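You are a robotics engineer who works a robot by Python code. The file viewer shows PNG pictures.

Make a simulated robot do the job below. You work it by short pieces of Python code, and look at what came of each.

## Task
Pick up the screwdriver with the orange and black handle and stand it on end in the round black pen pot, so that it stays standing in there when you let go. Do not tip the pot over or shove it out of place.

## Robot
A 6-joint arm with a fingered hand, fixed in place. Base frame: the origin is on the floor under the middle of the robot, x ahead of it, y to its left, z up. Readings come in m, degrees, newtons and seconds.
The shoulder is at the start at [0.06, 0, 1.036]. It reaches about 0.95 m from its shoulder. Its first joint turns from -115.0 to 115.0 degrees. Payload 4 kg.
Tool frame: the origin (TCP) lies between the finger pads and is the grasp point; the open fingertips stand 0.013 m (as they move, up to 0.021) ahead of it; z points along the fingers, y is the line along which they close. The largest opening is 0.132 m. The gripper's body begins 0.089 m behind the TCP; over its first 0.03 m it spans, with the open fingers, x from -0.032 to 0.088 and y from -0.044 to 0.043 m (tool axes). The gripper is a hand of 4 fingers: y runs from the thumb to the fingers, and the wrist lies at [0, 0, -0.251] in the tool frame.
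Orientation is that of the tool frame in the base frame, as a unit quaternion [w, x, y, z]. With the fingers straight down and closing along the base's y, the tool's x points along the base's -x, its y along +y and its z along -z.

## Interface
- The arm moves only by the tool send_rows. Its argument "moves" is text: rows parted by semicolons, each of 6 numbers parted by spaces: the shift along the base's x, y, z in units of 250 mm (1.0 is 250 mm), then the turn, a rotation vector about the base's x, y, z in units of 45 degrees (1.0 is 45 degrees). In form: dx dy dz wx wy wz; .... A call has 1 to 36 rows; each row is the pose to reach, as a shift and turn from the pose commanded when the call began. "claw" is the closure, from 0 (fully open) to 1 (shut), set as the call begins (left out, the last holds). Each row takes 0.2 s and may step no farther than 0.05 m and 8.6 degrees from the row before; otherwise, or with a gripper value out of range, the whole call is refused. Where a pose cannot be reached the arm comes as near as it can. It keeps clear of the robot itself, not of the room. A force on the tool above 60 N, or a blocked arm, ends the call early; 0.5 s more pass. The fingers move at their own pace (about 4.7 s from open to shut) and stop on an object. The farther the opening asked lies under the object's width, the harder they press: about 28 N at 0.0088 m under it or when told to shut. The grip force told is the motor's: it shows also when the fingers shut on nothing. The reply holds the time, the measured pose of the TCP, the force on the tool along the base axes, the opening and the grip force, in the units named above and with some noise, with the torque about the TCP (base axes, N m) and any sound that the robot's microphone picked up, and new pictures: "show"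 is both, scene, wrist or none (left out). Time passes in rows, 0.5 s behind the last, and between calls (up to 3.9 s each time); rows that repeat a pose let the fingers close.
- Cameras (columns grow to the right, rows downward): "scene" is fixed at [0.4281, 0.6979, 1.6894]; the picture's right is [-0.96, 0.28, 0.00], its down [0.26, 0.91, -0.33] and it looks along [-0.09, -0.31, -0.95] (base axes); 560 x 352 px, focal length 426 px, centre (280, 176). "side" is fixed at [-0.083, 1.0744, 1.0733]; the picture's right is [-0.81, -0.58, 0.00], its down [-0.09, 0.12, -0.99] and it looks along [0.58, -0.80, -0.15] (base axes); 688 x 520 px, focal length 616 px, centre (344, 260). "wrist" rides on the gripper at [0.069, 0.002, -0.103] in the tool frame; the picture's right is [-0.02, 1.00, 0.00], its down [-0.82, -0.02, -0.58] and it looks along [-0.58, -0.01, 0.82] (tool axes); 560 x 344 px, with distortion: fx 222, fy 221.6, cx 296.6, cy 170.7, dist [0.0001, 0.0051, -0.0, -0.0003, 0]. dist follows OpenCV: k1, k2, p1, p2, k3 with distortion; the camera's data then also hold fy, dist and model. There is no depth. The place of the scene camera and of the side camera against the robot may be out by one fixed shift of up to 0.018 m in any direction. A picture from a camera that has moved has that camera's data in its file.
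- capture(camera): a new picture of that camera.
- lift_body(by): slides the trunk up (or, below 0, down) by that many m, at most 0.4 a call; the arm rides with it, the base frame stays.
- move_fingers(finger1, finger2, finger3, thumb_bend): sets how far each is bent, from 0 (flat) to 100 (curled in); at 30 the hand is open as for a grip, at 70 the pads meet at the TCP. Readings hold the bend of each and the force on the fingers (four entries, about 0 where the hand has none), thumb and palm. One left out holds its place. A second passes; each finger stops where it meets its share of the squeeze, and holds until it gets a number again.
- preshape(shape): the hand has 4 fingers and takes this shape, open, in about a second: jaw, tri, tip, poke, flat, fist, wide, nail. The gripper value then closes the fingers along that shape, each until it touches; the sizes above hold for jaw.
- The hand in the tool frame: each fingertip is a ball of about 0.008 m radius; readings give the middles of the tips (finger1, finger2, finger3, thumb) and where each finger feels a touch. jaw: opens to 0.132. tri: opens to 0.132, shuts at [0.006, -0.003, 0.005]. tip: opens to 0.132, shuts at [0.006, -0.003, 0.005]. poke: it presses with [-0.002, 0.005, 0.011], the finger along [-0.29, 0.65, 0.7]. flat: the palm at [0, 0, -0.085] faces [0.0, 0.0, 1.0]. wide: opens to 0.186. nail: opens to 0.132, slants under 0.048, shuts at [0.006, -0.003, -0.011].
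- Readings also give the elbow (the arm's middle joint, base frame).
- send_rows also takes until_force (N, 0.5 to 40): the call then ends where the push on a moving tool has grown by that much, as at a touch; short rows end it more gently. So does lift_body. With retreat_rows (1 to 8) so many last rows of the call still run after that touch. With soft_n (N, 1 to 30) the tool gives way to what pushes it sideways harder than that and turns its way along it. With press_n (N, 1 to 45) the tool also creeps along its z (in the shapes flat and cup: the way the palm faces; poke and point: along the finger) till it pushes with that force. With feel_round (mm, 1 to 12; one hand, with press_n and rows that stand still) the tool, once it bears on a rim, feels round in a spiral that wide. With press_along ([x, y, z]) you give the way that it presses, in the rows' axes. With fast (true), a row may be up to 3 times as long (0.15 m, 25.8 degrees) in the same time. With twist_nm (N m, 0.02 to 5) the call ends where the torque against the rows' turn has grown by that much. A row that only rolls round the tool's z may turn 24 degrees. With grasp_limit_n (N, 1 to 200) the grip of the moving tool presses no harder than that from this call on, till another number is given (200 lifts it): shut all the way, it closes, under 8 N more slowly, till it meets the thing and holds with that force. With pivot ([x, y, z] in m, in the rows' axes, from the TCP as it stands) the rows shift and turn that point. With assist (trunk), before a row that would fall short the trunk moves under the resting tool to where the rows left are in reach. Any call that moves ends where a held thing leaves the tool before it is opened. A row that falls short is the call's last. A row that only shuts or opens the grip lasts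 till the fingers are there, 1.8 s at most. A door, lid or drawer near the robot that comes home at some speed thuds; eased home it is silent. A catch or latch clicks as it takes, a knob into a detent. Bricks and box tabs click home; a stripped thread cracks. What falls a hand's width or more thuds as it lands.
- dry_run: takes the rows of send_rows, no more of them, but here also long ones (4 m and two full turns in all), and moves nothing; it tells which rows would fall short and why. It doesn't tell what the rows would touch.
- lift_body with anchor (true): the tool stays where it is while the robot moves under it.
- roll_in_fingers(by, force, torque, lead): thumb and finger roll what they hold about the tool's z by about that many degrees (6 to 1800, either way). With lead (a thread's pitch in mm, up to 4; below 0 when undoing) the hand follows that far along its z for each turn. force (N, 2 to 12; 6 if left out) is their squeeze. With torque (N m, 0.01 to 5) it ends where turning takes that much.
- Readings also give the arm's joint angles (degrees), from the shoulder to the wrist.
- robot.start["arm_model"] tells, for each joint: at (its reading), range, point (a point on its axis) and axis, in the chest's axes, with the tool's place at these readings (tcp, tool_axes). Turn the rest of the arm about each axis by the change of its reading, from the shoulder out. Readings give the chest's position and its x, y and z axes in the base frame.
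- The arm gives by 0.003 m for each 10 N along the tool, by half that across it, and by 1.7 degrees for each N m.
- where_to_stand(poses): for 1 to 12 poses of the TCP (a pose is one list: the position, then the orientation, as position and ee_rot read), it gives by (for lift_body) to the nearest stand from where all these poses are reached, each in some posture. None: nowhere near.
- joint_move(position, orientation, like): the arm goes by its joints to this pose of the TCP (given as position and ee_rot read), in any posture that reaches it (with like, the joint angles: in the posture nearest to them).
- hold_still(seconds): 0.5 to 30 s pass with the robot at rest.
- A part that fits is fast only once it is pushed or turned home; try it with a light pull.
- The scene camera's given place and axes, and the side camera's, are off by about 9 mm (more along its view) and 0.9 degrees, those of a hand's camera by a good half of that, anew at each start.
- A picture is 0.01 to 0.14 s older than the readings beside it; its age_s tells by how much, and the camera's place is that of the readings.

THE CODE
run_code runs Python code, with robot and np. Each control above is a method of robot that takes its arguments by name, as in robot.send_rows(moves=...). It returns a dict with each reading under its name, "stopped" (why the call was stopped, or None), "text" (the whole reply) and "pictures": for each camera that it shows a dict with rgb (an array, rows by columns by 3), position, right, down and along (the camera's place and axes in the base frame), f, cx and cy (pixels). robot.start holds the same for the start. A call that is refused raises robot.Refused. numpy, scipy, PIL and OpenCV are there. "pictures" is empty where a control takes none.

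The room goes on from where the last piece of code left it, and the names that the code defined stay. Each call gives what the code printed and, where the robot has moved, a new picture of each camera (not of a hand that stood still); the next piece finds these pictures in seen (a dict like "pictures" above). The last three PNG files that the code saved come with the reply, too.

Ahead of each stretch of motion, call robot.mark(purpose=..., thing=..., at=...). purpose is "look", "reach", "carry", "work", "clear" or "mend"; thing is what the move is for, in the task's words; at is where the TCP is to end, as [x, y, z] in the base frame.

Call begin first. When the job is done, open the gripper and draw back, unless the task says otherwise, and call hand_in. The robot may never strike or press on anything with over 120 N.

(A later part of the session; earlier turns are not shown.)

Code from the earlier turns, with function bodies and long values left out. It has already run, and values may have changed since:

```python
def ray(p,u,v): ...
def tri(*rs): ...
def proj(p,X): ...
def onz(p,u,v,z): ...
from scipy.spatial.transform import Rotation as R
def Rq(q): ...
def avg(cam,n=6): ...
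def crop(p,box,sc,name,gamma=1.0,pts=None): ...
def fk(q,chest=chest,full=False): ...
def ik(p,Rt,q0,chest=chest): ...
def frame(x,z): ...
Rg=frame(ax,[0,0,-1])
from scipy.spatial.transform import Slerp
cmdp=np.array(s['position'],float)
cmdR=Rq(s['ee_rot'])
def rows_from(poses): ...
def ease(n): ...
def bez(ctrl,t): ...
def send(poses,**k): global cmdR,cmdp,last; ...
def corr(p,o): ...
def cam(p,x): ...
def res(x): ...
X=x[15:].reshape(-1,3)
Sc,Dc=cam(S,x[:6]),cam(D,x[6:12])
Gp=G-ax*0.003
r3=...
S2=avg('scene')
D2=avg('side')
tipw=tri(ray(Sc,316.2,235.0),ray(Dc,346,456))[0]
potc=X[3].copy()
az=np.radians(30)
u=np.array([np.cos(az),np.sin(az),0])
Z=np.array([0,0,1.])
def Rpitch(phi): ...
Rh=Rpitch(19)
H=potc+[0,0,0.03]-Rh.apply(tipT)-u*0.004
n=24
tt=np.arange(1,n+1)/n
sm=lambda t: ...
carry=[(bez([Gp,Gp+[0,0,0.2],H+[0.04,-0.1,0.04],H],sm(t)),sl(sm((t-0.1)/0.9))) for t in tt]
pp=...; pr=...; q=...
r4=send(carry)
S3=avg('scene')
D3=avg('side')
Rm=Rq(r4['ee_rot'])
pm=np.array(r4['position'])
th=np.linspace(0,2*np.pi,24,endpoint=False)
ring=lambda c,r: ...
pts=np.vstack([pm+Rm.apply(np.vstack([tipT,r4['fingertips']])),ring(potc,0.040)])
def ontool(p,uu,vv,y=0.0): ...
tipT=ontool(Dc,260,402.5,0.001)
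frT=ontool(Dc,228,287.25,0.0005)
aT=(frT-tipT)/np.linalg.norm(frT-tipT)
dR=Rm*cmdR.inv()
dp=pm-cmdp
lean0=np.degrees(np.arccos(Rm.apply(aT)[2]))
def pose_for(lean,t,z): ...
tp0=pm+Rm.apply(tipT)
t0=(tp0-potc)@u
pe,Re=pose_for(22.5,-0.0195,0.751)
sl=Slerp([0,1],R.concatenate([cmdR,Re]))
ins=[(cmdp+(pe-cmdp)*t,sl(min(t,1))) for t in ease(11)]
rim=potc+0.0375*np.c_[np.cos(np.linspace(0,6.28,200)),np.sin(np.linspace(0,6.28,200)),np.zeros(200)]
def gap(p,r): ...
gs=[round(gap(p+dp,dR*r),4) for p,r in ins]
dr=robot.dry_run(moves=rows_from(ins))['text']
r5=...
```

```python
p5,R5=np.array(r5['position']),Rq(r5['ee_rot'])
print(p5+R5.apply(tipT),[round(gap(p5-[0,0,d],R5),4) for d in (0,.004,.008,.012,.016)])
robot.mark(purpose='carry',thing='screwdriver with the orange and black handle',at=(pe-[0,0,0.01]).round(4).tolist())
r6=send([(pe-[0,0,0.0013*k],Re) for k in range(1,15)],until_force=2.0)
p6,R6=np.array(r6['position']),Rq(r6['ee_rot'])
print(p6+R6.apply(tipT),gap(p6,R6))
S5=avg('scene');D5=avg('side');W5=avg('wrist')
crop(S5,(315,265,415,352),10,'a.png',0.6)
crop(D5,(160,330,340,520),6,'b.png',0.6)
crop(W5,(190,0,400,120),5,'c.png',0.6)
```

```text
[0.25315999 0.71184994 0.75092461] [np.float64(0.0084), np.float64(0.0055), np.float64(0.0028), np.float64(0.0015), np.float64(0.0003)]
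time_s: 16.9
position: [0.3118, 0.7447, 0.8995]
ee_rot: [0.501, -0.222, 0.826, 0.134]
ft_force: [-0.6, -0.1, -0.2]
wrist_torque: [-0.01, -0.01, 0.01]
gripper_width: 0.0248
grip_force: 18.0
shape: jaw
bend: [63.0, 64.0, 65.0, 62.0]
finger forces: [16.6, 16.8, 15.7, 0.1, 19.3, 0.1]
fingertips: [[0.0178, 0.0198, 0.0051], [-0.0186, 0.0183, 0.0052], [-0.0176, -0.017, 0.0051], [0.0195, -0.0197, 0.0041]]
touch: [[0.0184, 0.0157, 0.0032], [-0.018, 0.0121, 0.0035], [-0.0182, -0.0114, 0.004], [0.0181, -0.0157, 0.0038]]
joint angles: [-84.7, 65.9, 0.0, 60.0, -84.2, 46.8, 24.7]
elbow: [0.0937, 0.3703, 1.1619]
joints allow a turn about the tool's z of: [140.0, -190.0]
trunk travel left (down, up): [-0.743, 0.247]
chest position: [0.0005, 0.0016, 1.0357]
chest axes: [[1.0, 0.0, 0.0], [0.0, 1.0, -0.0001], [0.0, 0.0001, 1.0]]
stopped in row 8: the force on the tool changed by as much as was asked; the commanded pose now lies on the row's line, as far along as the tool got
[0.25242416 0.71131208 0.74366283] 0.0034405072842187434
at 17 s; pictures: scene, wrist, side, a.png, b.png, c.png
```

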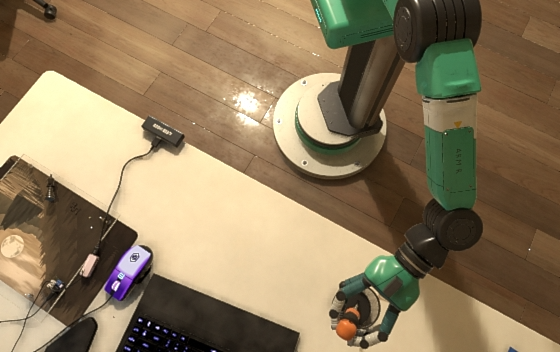

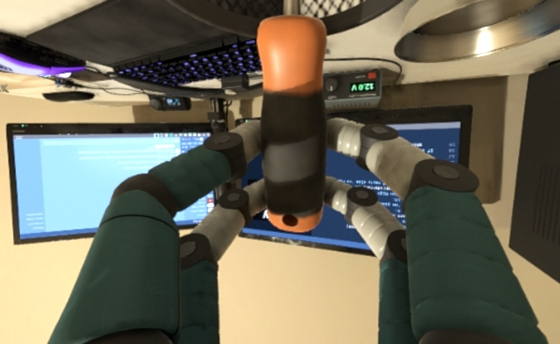

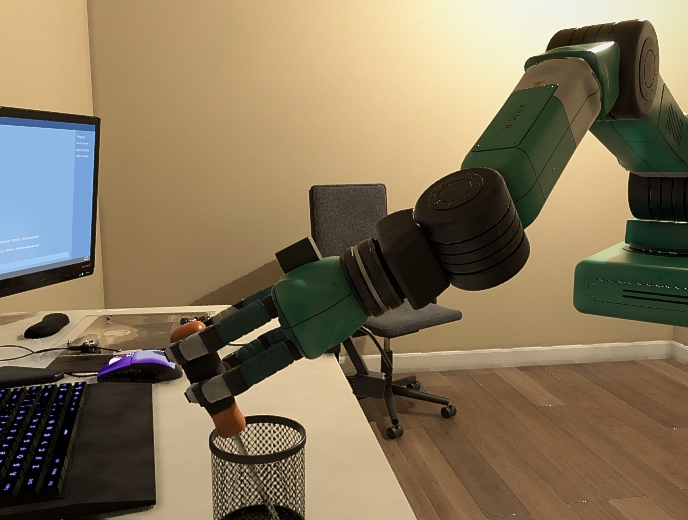

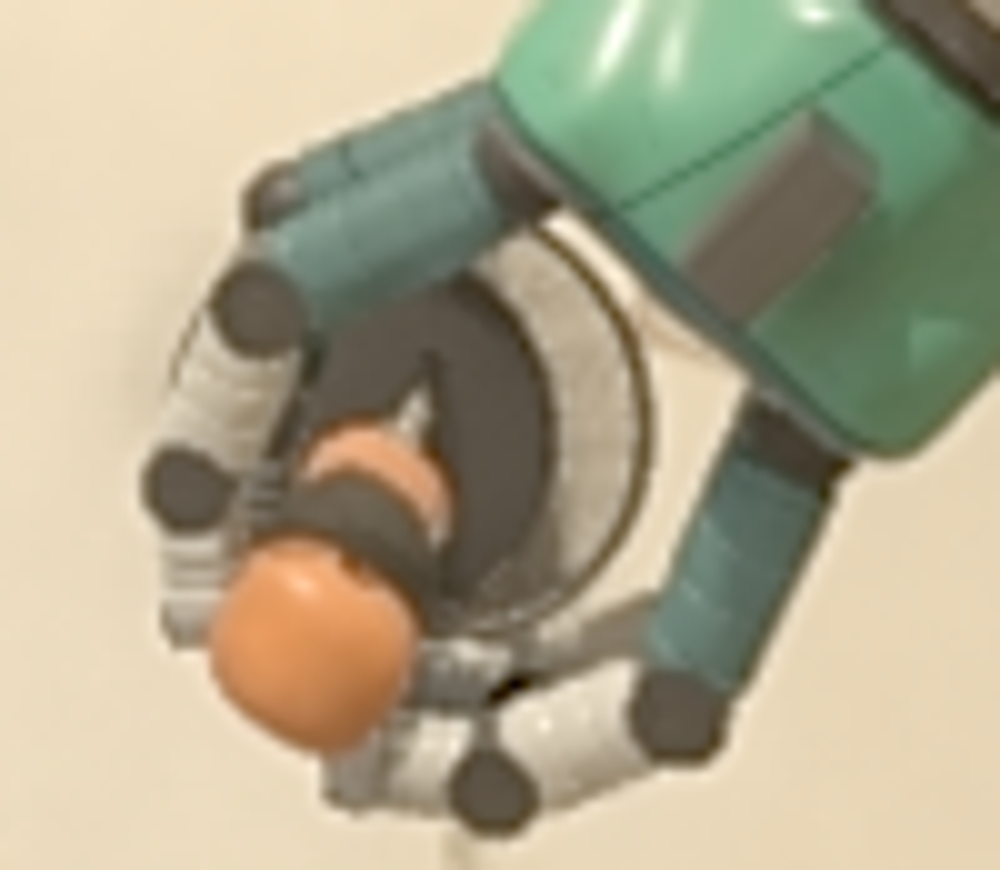

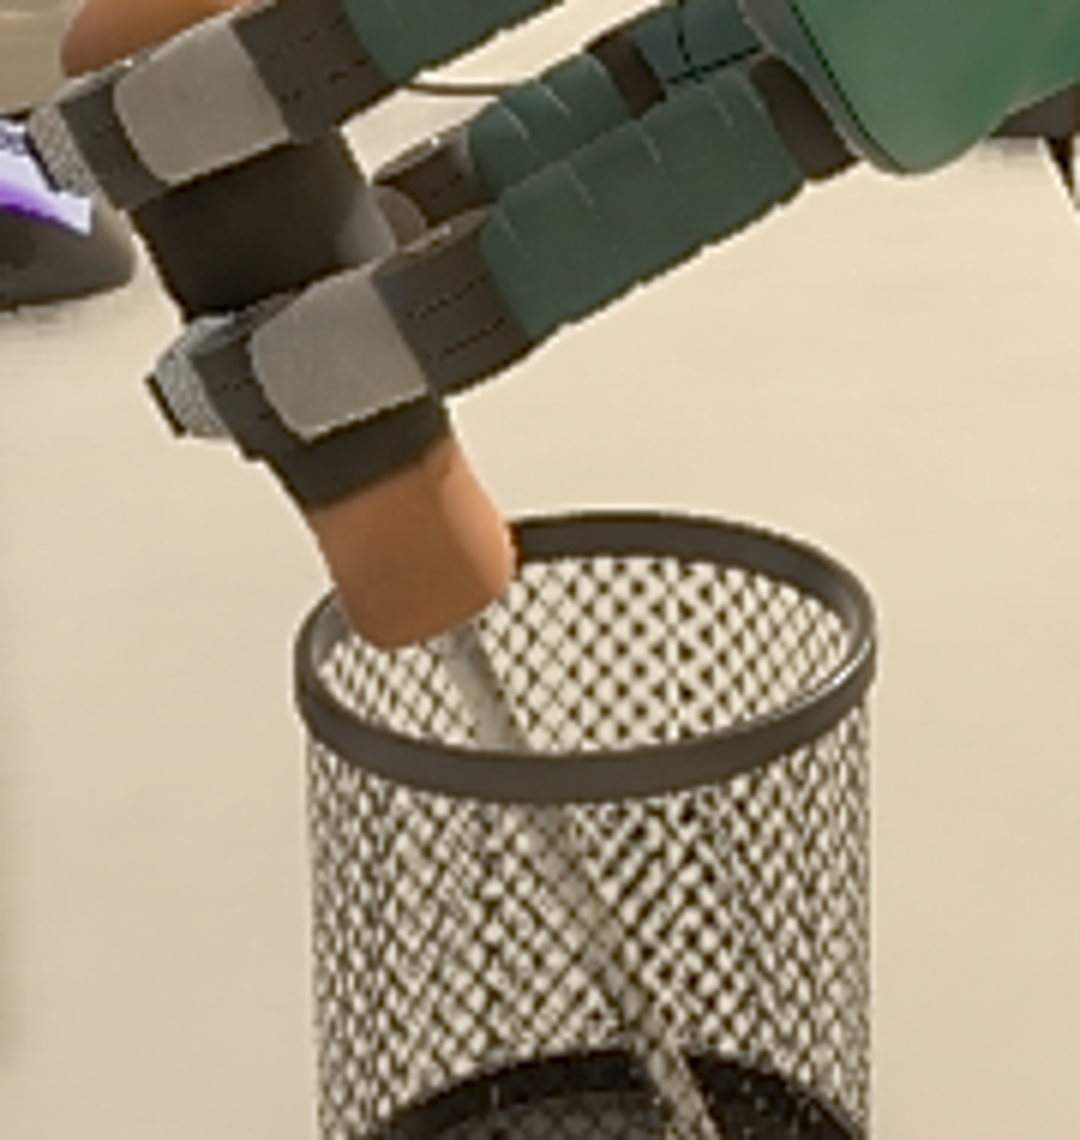

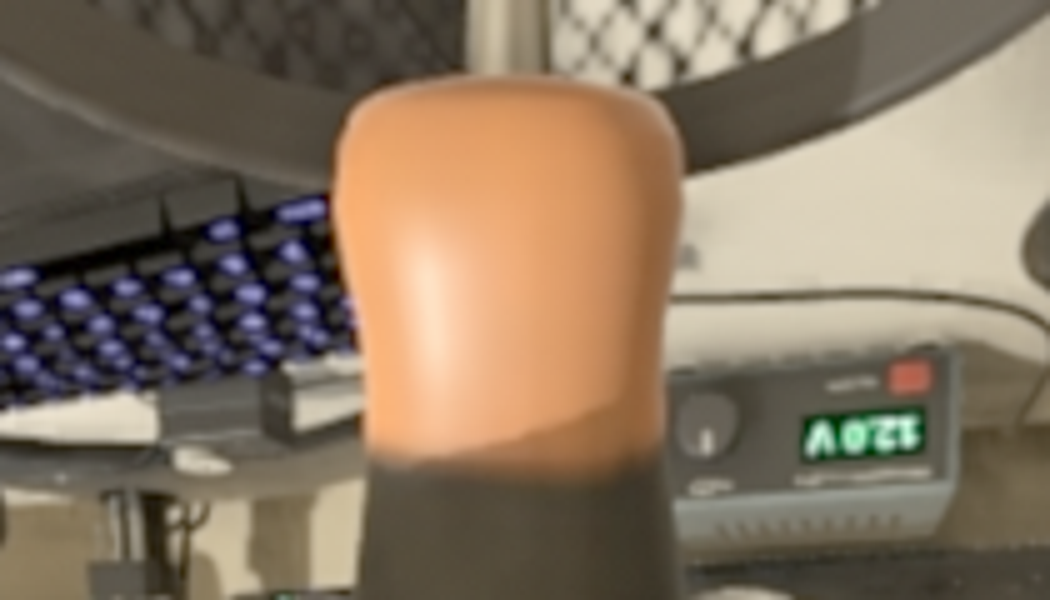

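```python
robot.mark(purpose='clear',thing='screwdriver with the orange and black handle',at=p6.round(4).tolist())
r7=send([(cmdp,cmdR)],claw=0.45)
S6=avg('scene');D6=avg('side');W6=avg('wrist')
crop(S6,(315,265,415,352),10,'a.png',0.6,proj(Sc,ring(potc,0.04)))
crop(D6,(140,300,340,520),5,'b.png',0.6,proj(Dc,ring(potc,0.04)))
```

```text
time_s: 18.1
position: [0.3118, 0.7448, 0.9]
ee_rot: [0.502, -0.222, 0.825, 0.135]
ft_force: [0.3, 0.6, -0.3]
mean force: [-0.02, 0.04, -0.02]
wrist_torque: [-0.01, -0.01, -0.01]
gripper_width: 0.0715
grip_force: 0.1
shape: jaw
bend: [48.0, 48.0, 48.0, 48.0]
finger forces: [0.1, 0.0, 0.1, 0.0, 0.1, 0.0]
fingertips: [[0.0185, 0.043, 0.0049], [-0.0188, 0.0436, 0.0047], [-0.0179, -0.0442, 0.0058], [0.0191, -0.0437, 0.0048]]
joint angles: [-84.7, 65.9, 0.0, 60.0, -84.4, 46.8, 24.8]
elbow: [0.0937, 0.3703, 1.1619]
joints allow a turn about the tool's z of: [140.0, -190.0]
trunk travel left (down, up): [-0.743, 0.247]
chest position: [0.0005, 0.0015, 1.0357]
chest axes: [[1.0, 0.0, 0.0], [0.0, 1.0, 0.0], [0.0, 0.0, 1.0]]
at 18 s; pictures: scene, wrist, side, a.png, b.png
```

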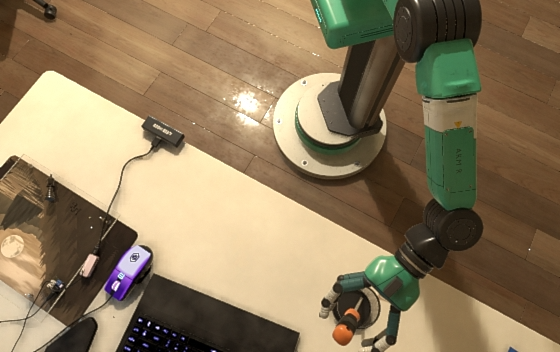

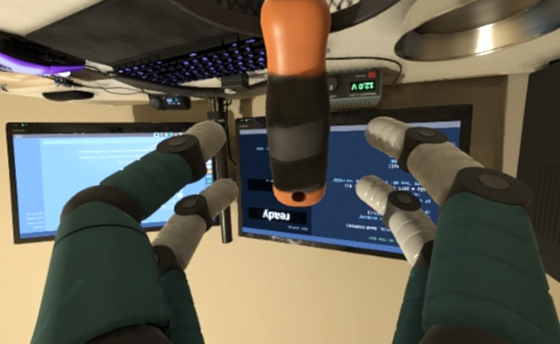

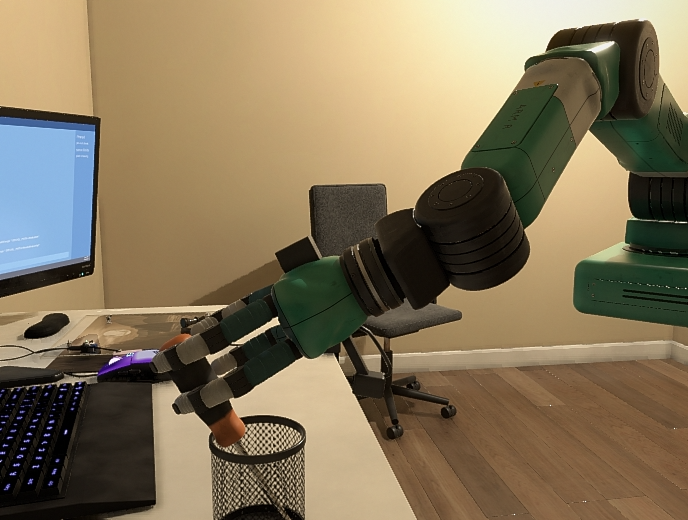

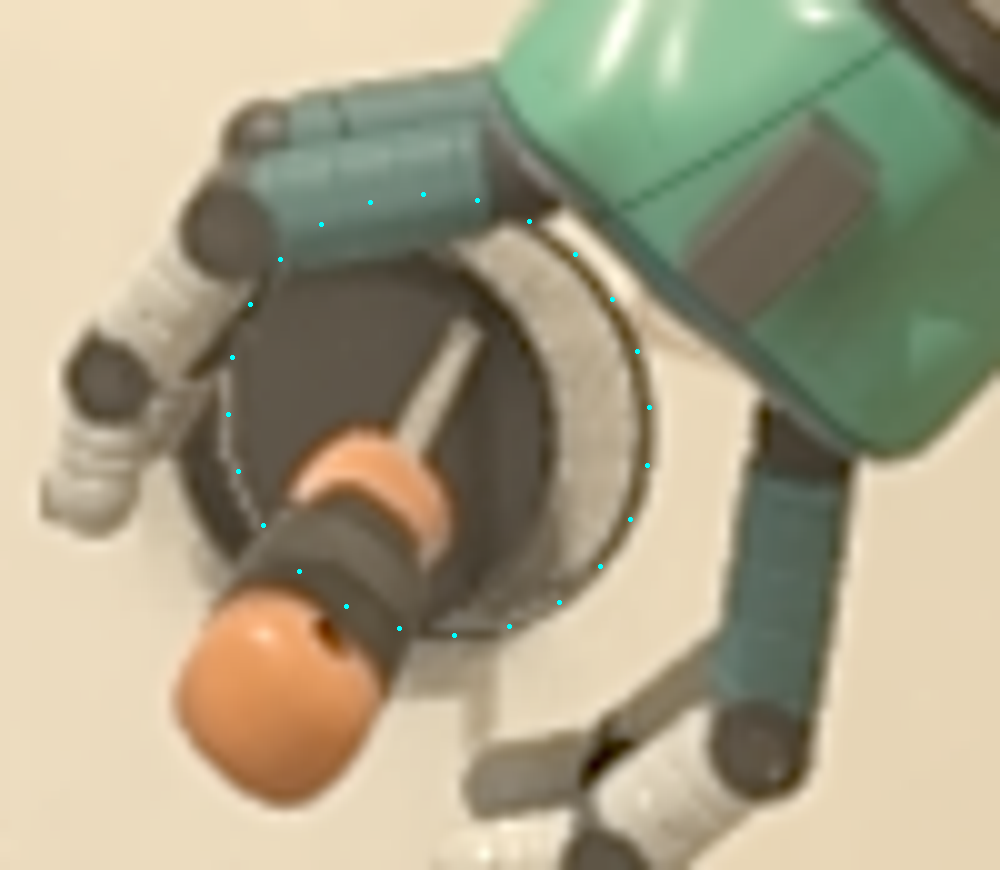

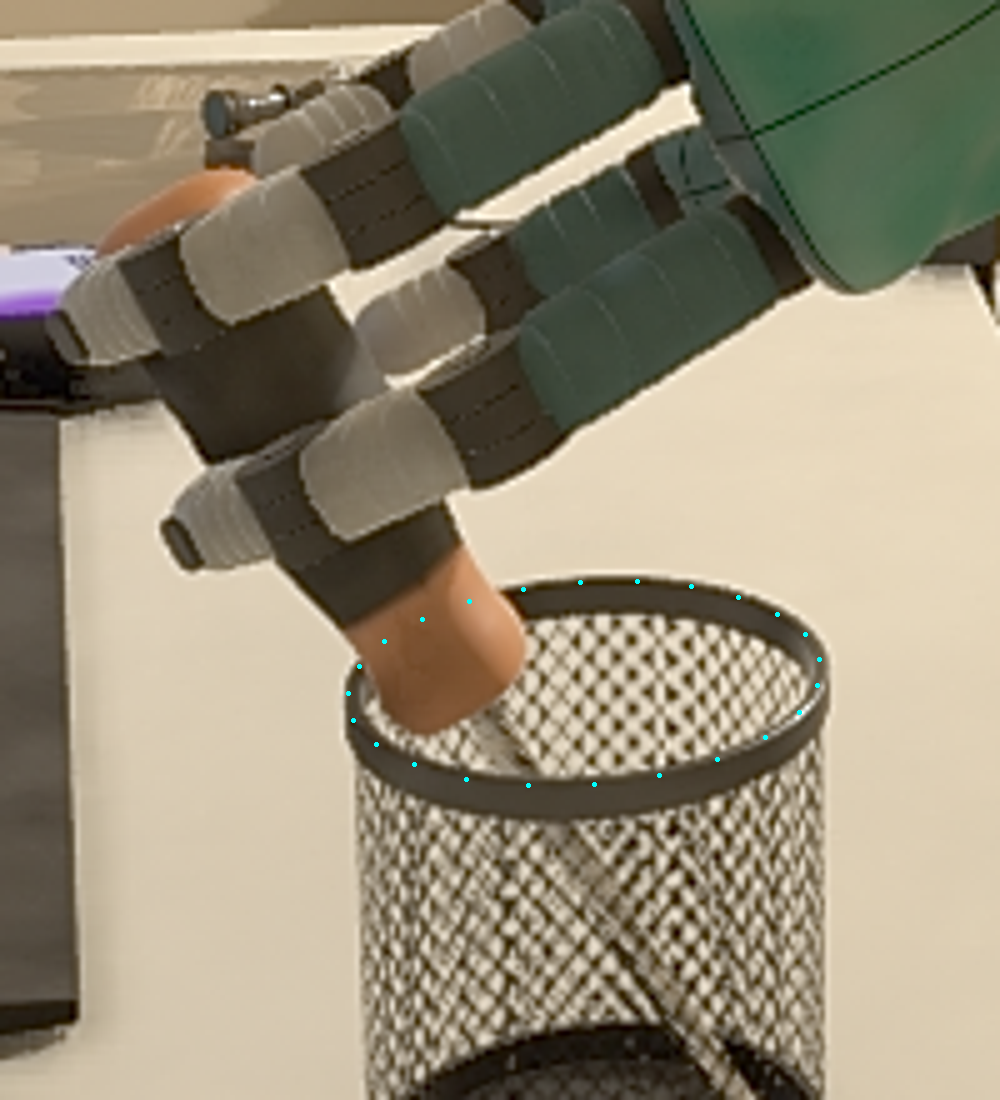

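```python
zb=cmdR.apply([0,0,1]); p0=cmdp.copy(); end=p0-zb*0.13+Z*0.06
back=[(bez([p0,p0-zb*0.08,end],t),cmdR) for t in ease(11)]
dr=robot.dry_run(moves=rows_from(back))['text']; print(dr)
if 'every row' in dr:
    robot.mark(purpose='clear',thing='screwdriver with the orange and black handle',at=end.round(4).tolist())
    r8=send(back,claw=0.0)
    S7=avg('scene');D7=avg('side')
    crop(S7,(315,265,415,352),10,'a.png',0.6,proj(Sc,ring(potc,0.04)))
    crop(D7,(140,300,340,520),5,'b.png',0.6,proj(Dc,ring(potc,0.04)))
```

```text
every row is in reach
fingertips at the last pose, as now bent (base frame): [[0.186, 0.723, 1.002], [0.2, 0.731, 1.034], [0.244, 0.655, 1.034], [0.23, 0.647, 1.001]]
time_s: 20.7
position: [0.2113, 0.6869, 1.0214]
ee_rot: [0.502, -0.222, 0.825, 0.135]
ft_force: [1.1, -0.3, -0.5]
wrist_torque: [0.02, -0.02, -0.02]
gripper_width: 0.1318
grip_force: 0.0
shape: jaw
bend: [30.0, 30.0, 30.0, 30.0]
finger forces: [0.0, 0.1, 0.1, 0.1, 0.1, 0.1]
fingertips: [[0.0182, 0.0738, 0.0052], [-0.0174, 0.0741, 0.0062], [-0.018, -0.0738, 0.0042], [0.0189, -0.0742, 0.0055]]
joint angles: [-94.3, 46.6, 0.0, 78.2, -78.9, 54.6, 24.9]
elbow: [0.0374, 0.3081, 1.2772]
joints allow a turn about the tool's z of: [140.0, -190.0]
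trunk travel left (down, up): [-0.743, 0.247]
chest position: [0.0004, 0.0015, 1.0357]
chest axes: [[1.0, 0.0, 0.0001], [0.0, 1.0, 0.0], [-0.0001, 0.0, 1.0]]
at 21 s; pictures: scene, wrist, side, a.png, b.png
```

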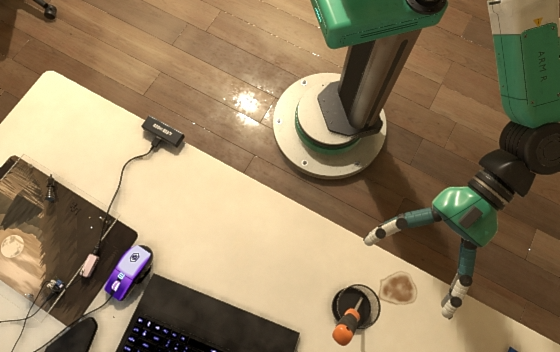

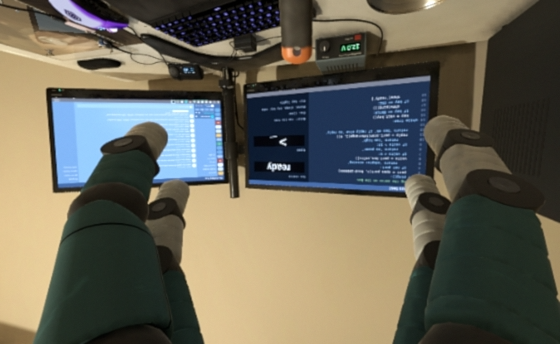

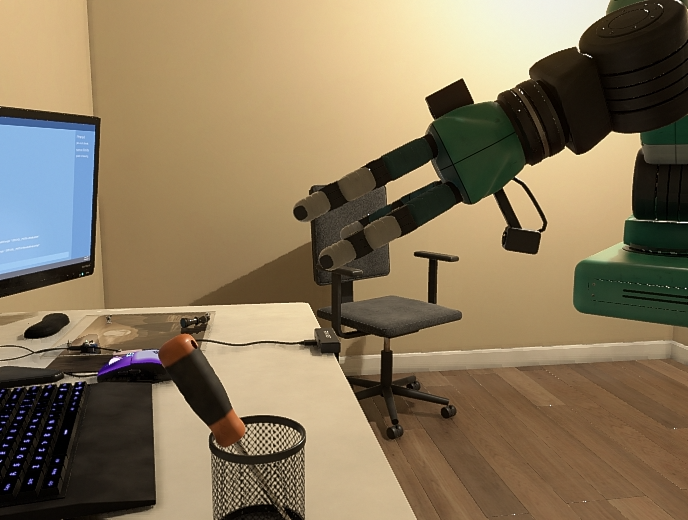

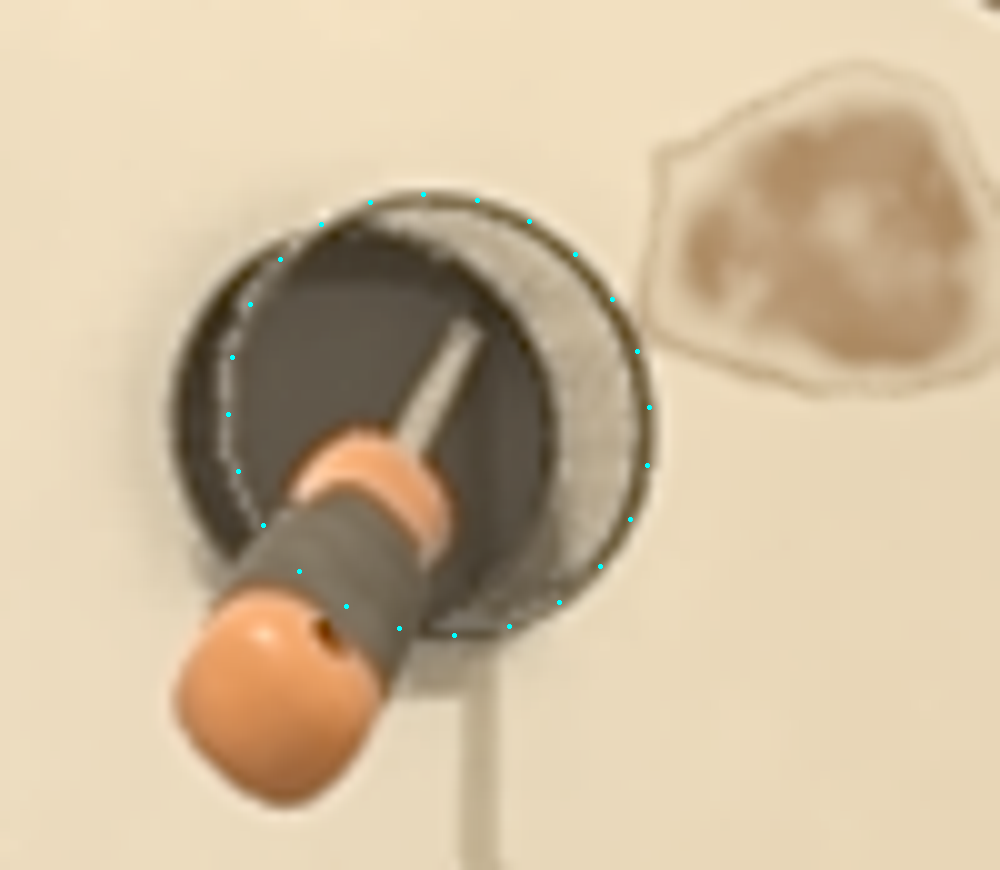

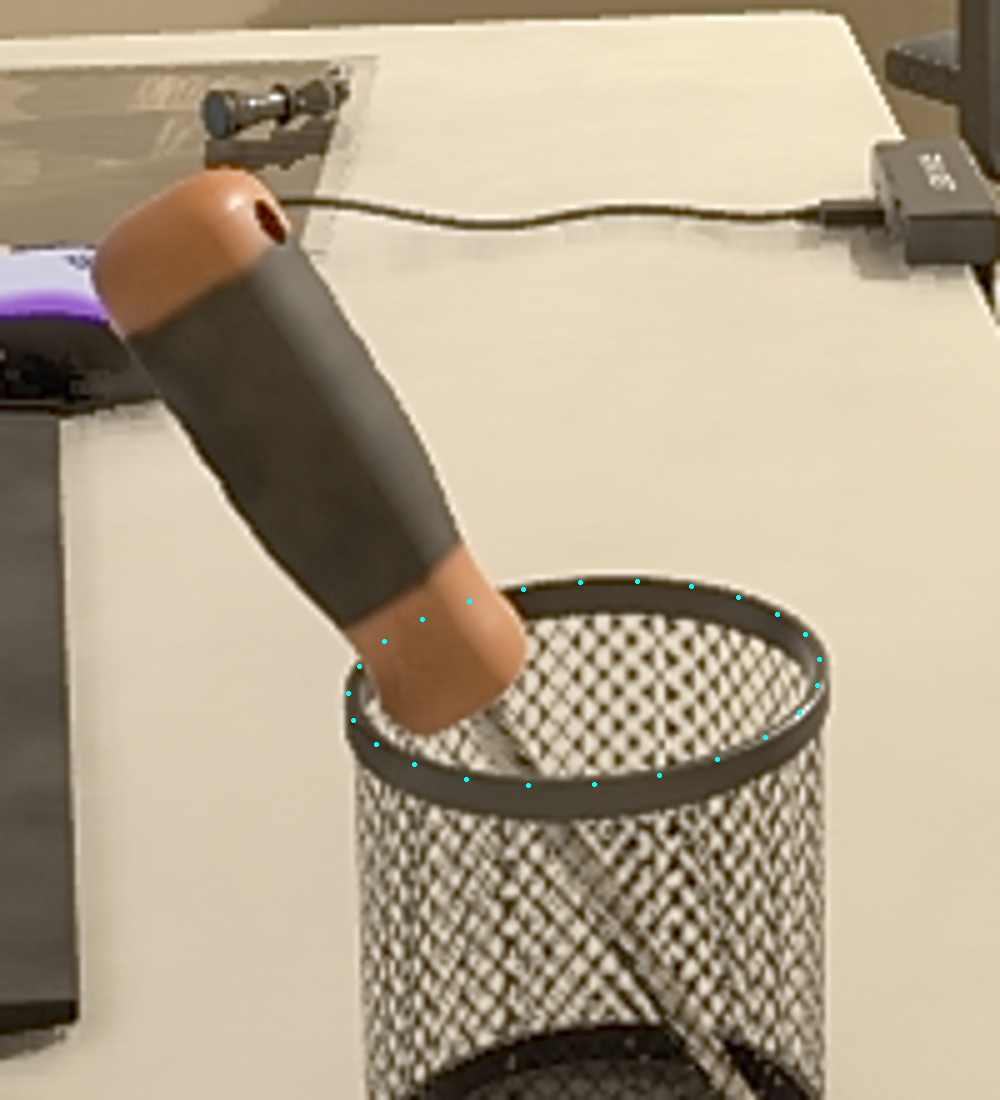

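```python
b=tri(ray(Sc,315+27.5,265+70.3),ray(Dc,140+160/5,300+212/5)); t=tri(ray(Sc,315+47.0,265+32.2),ray(Dc,140+742/5,300+1098/5))
a=b[0]-t[0]; a/=np.linalg.norm(a); print(b,t,'lean',np.degrees(np.arccos(a[2])),'tip',b[0]-a*0.206)
```

```text
(array([0.3284, 0.757 , 0.9182]), [0.002, 0.002]) (array([0.2458, 0.7077, 0.7612]), [0.0015, 0.0015]) lean 31.49577899208497 tip [0.23598701 0.7018431  0.7425482 ]
at 21 s; pictures: none, as the robot has not moved
```

Request:
hand_in()

```text
Handed in.
```

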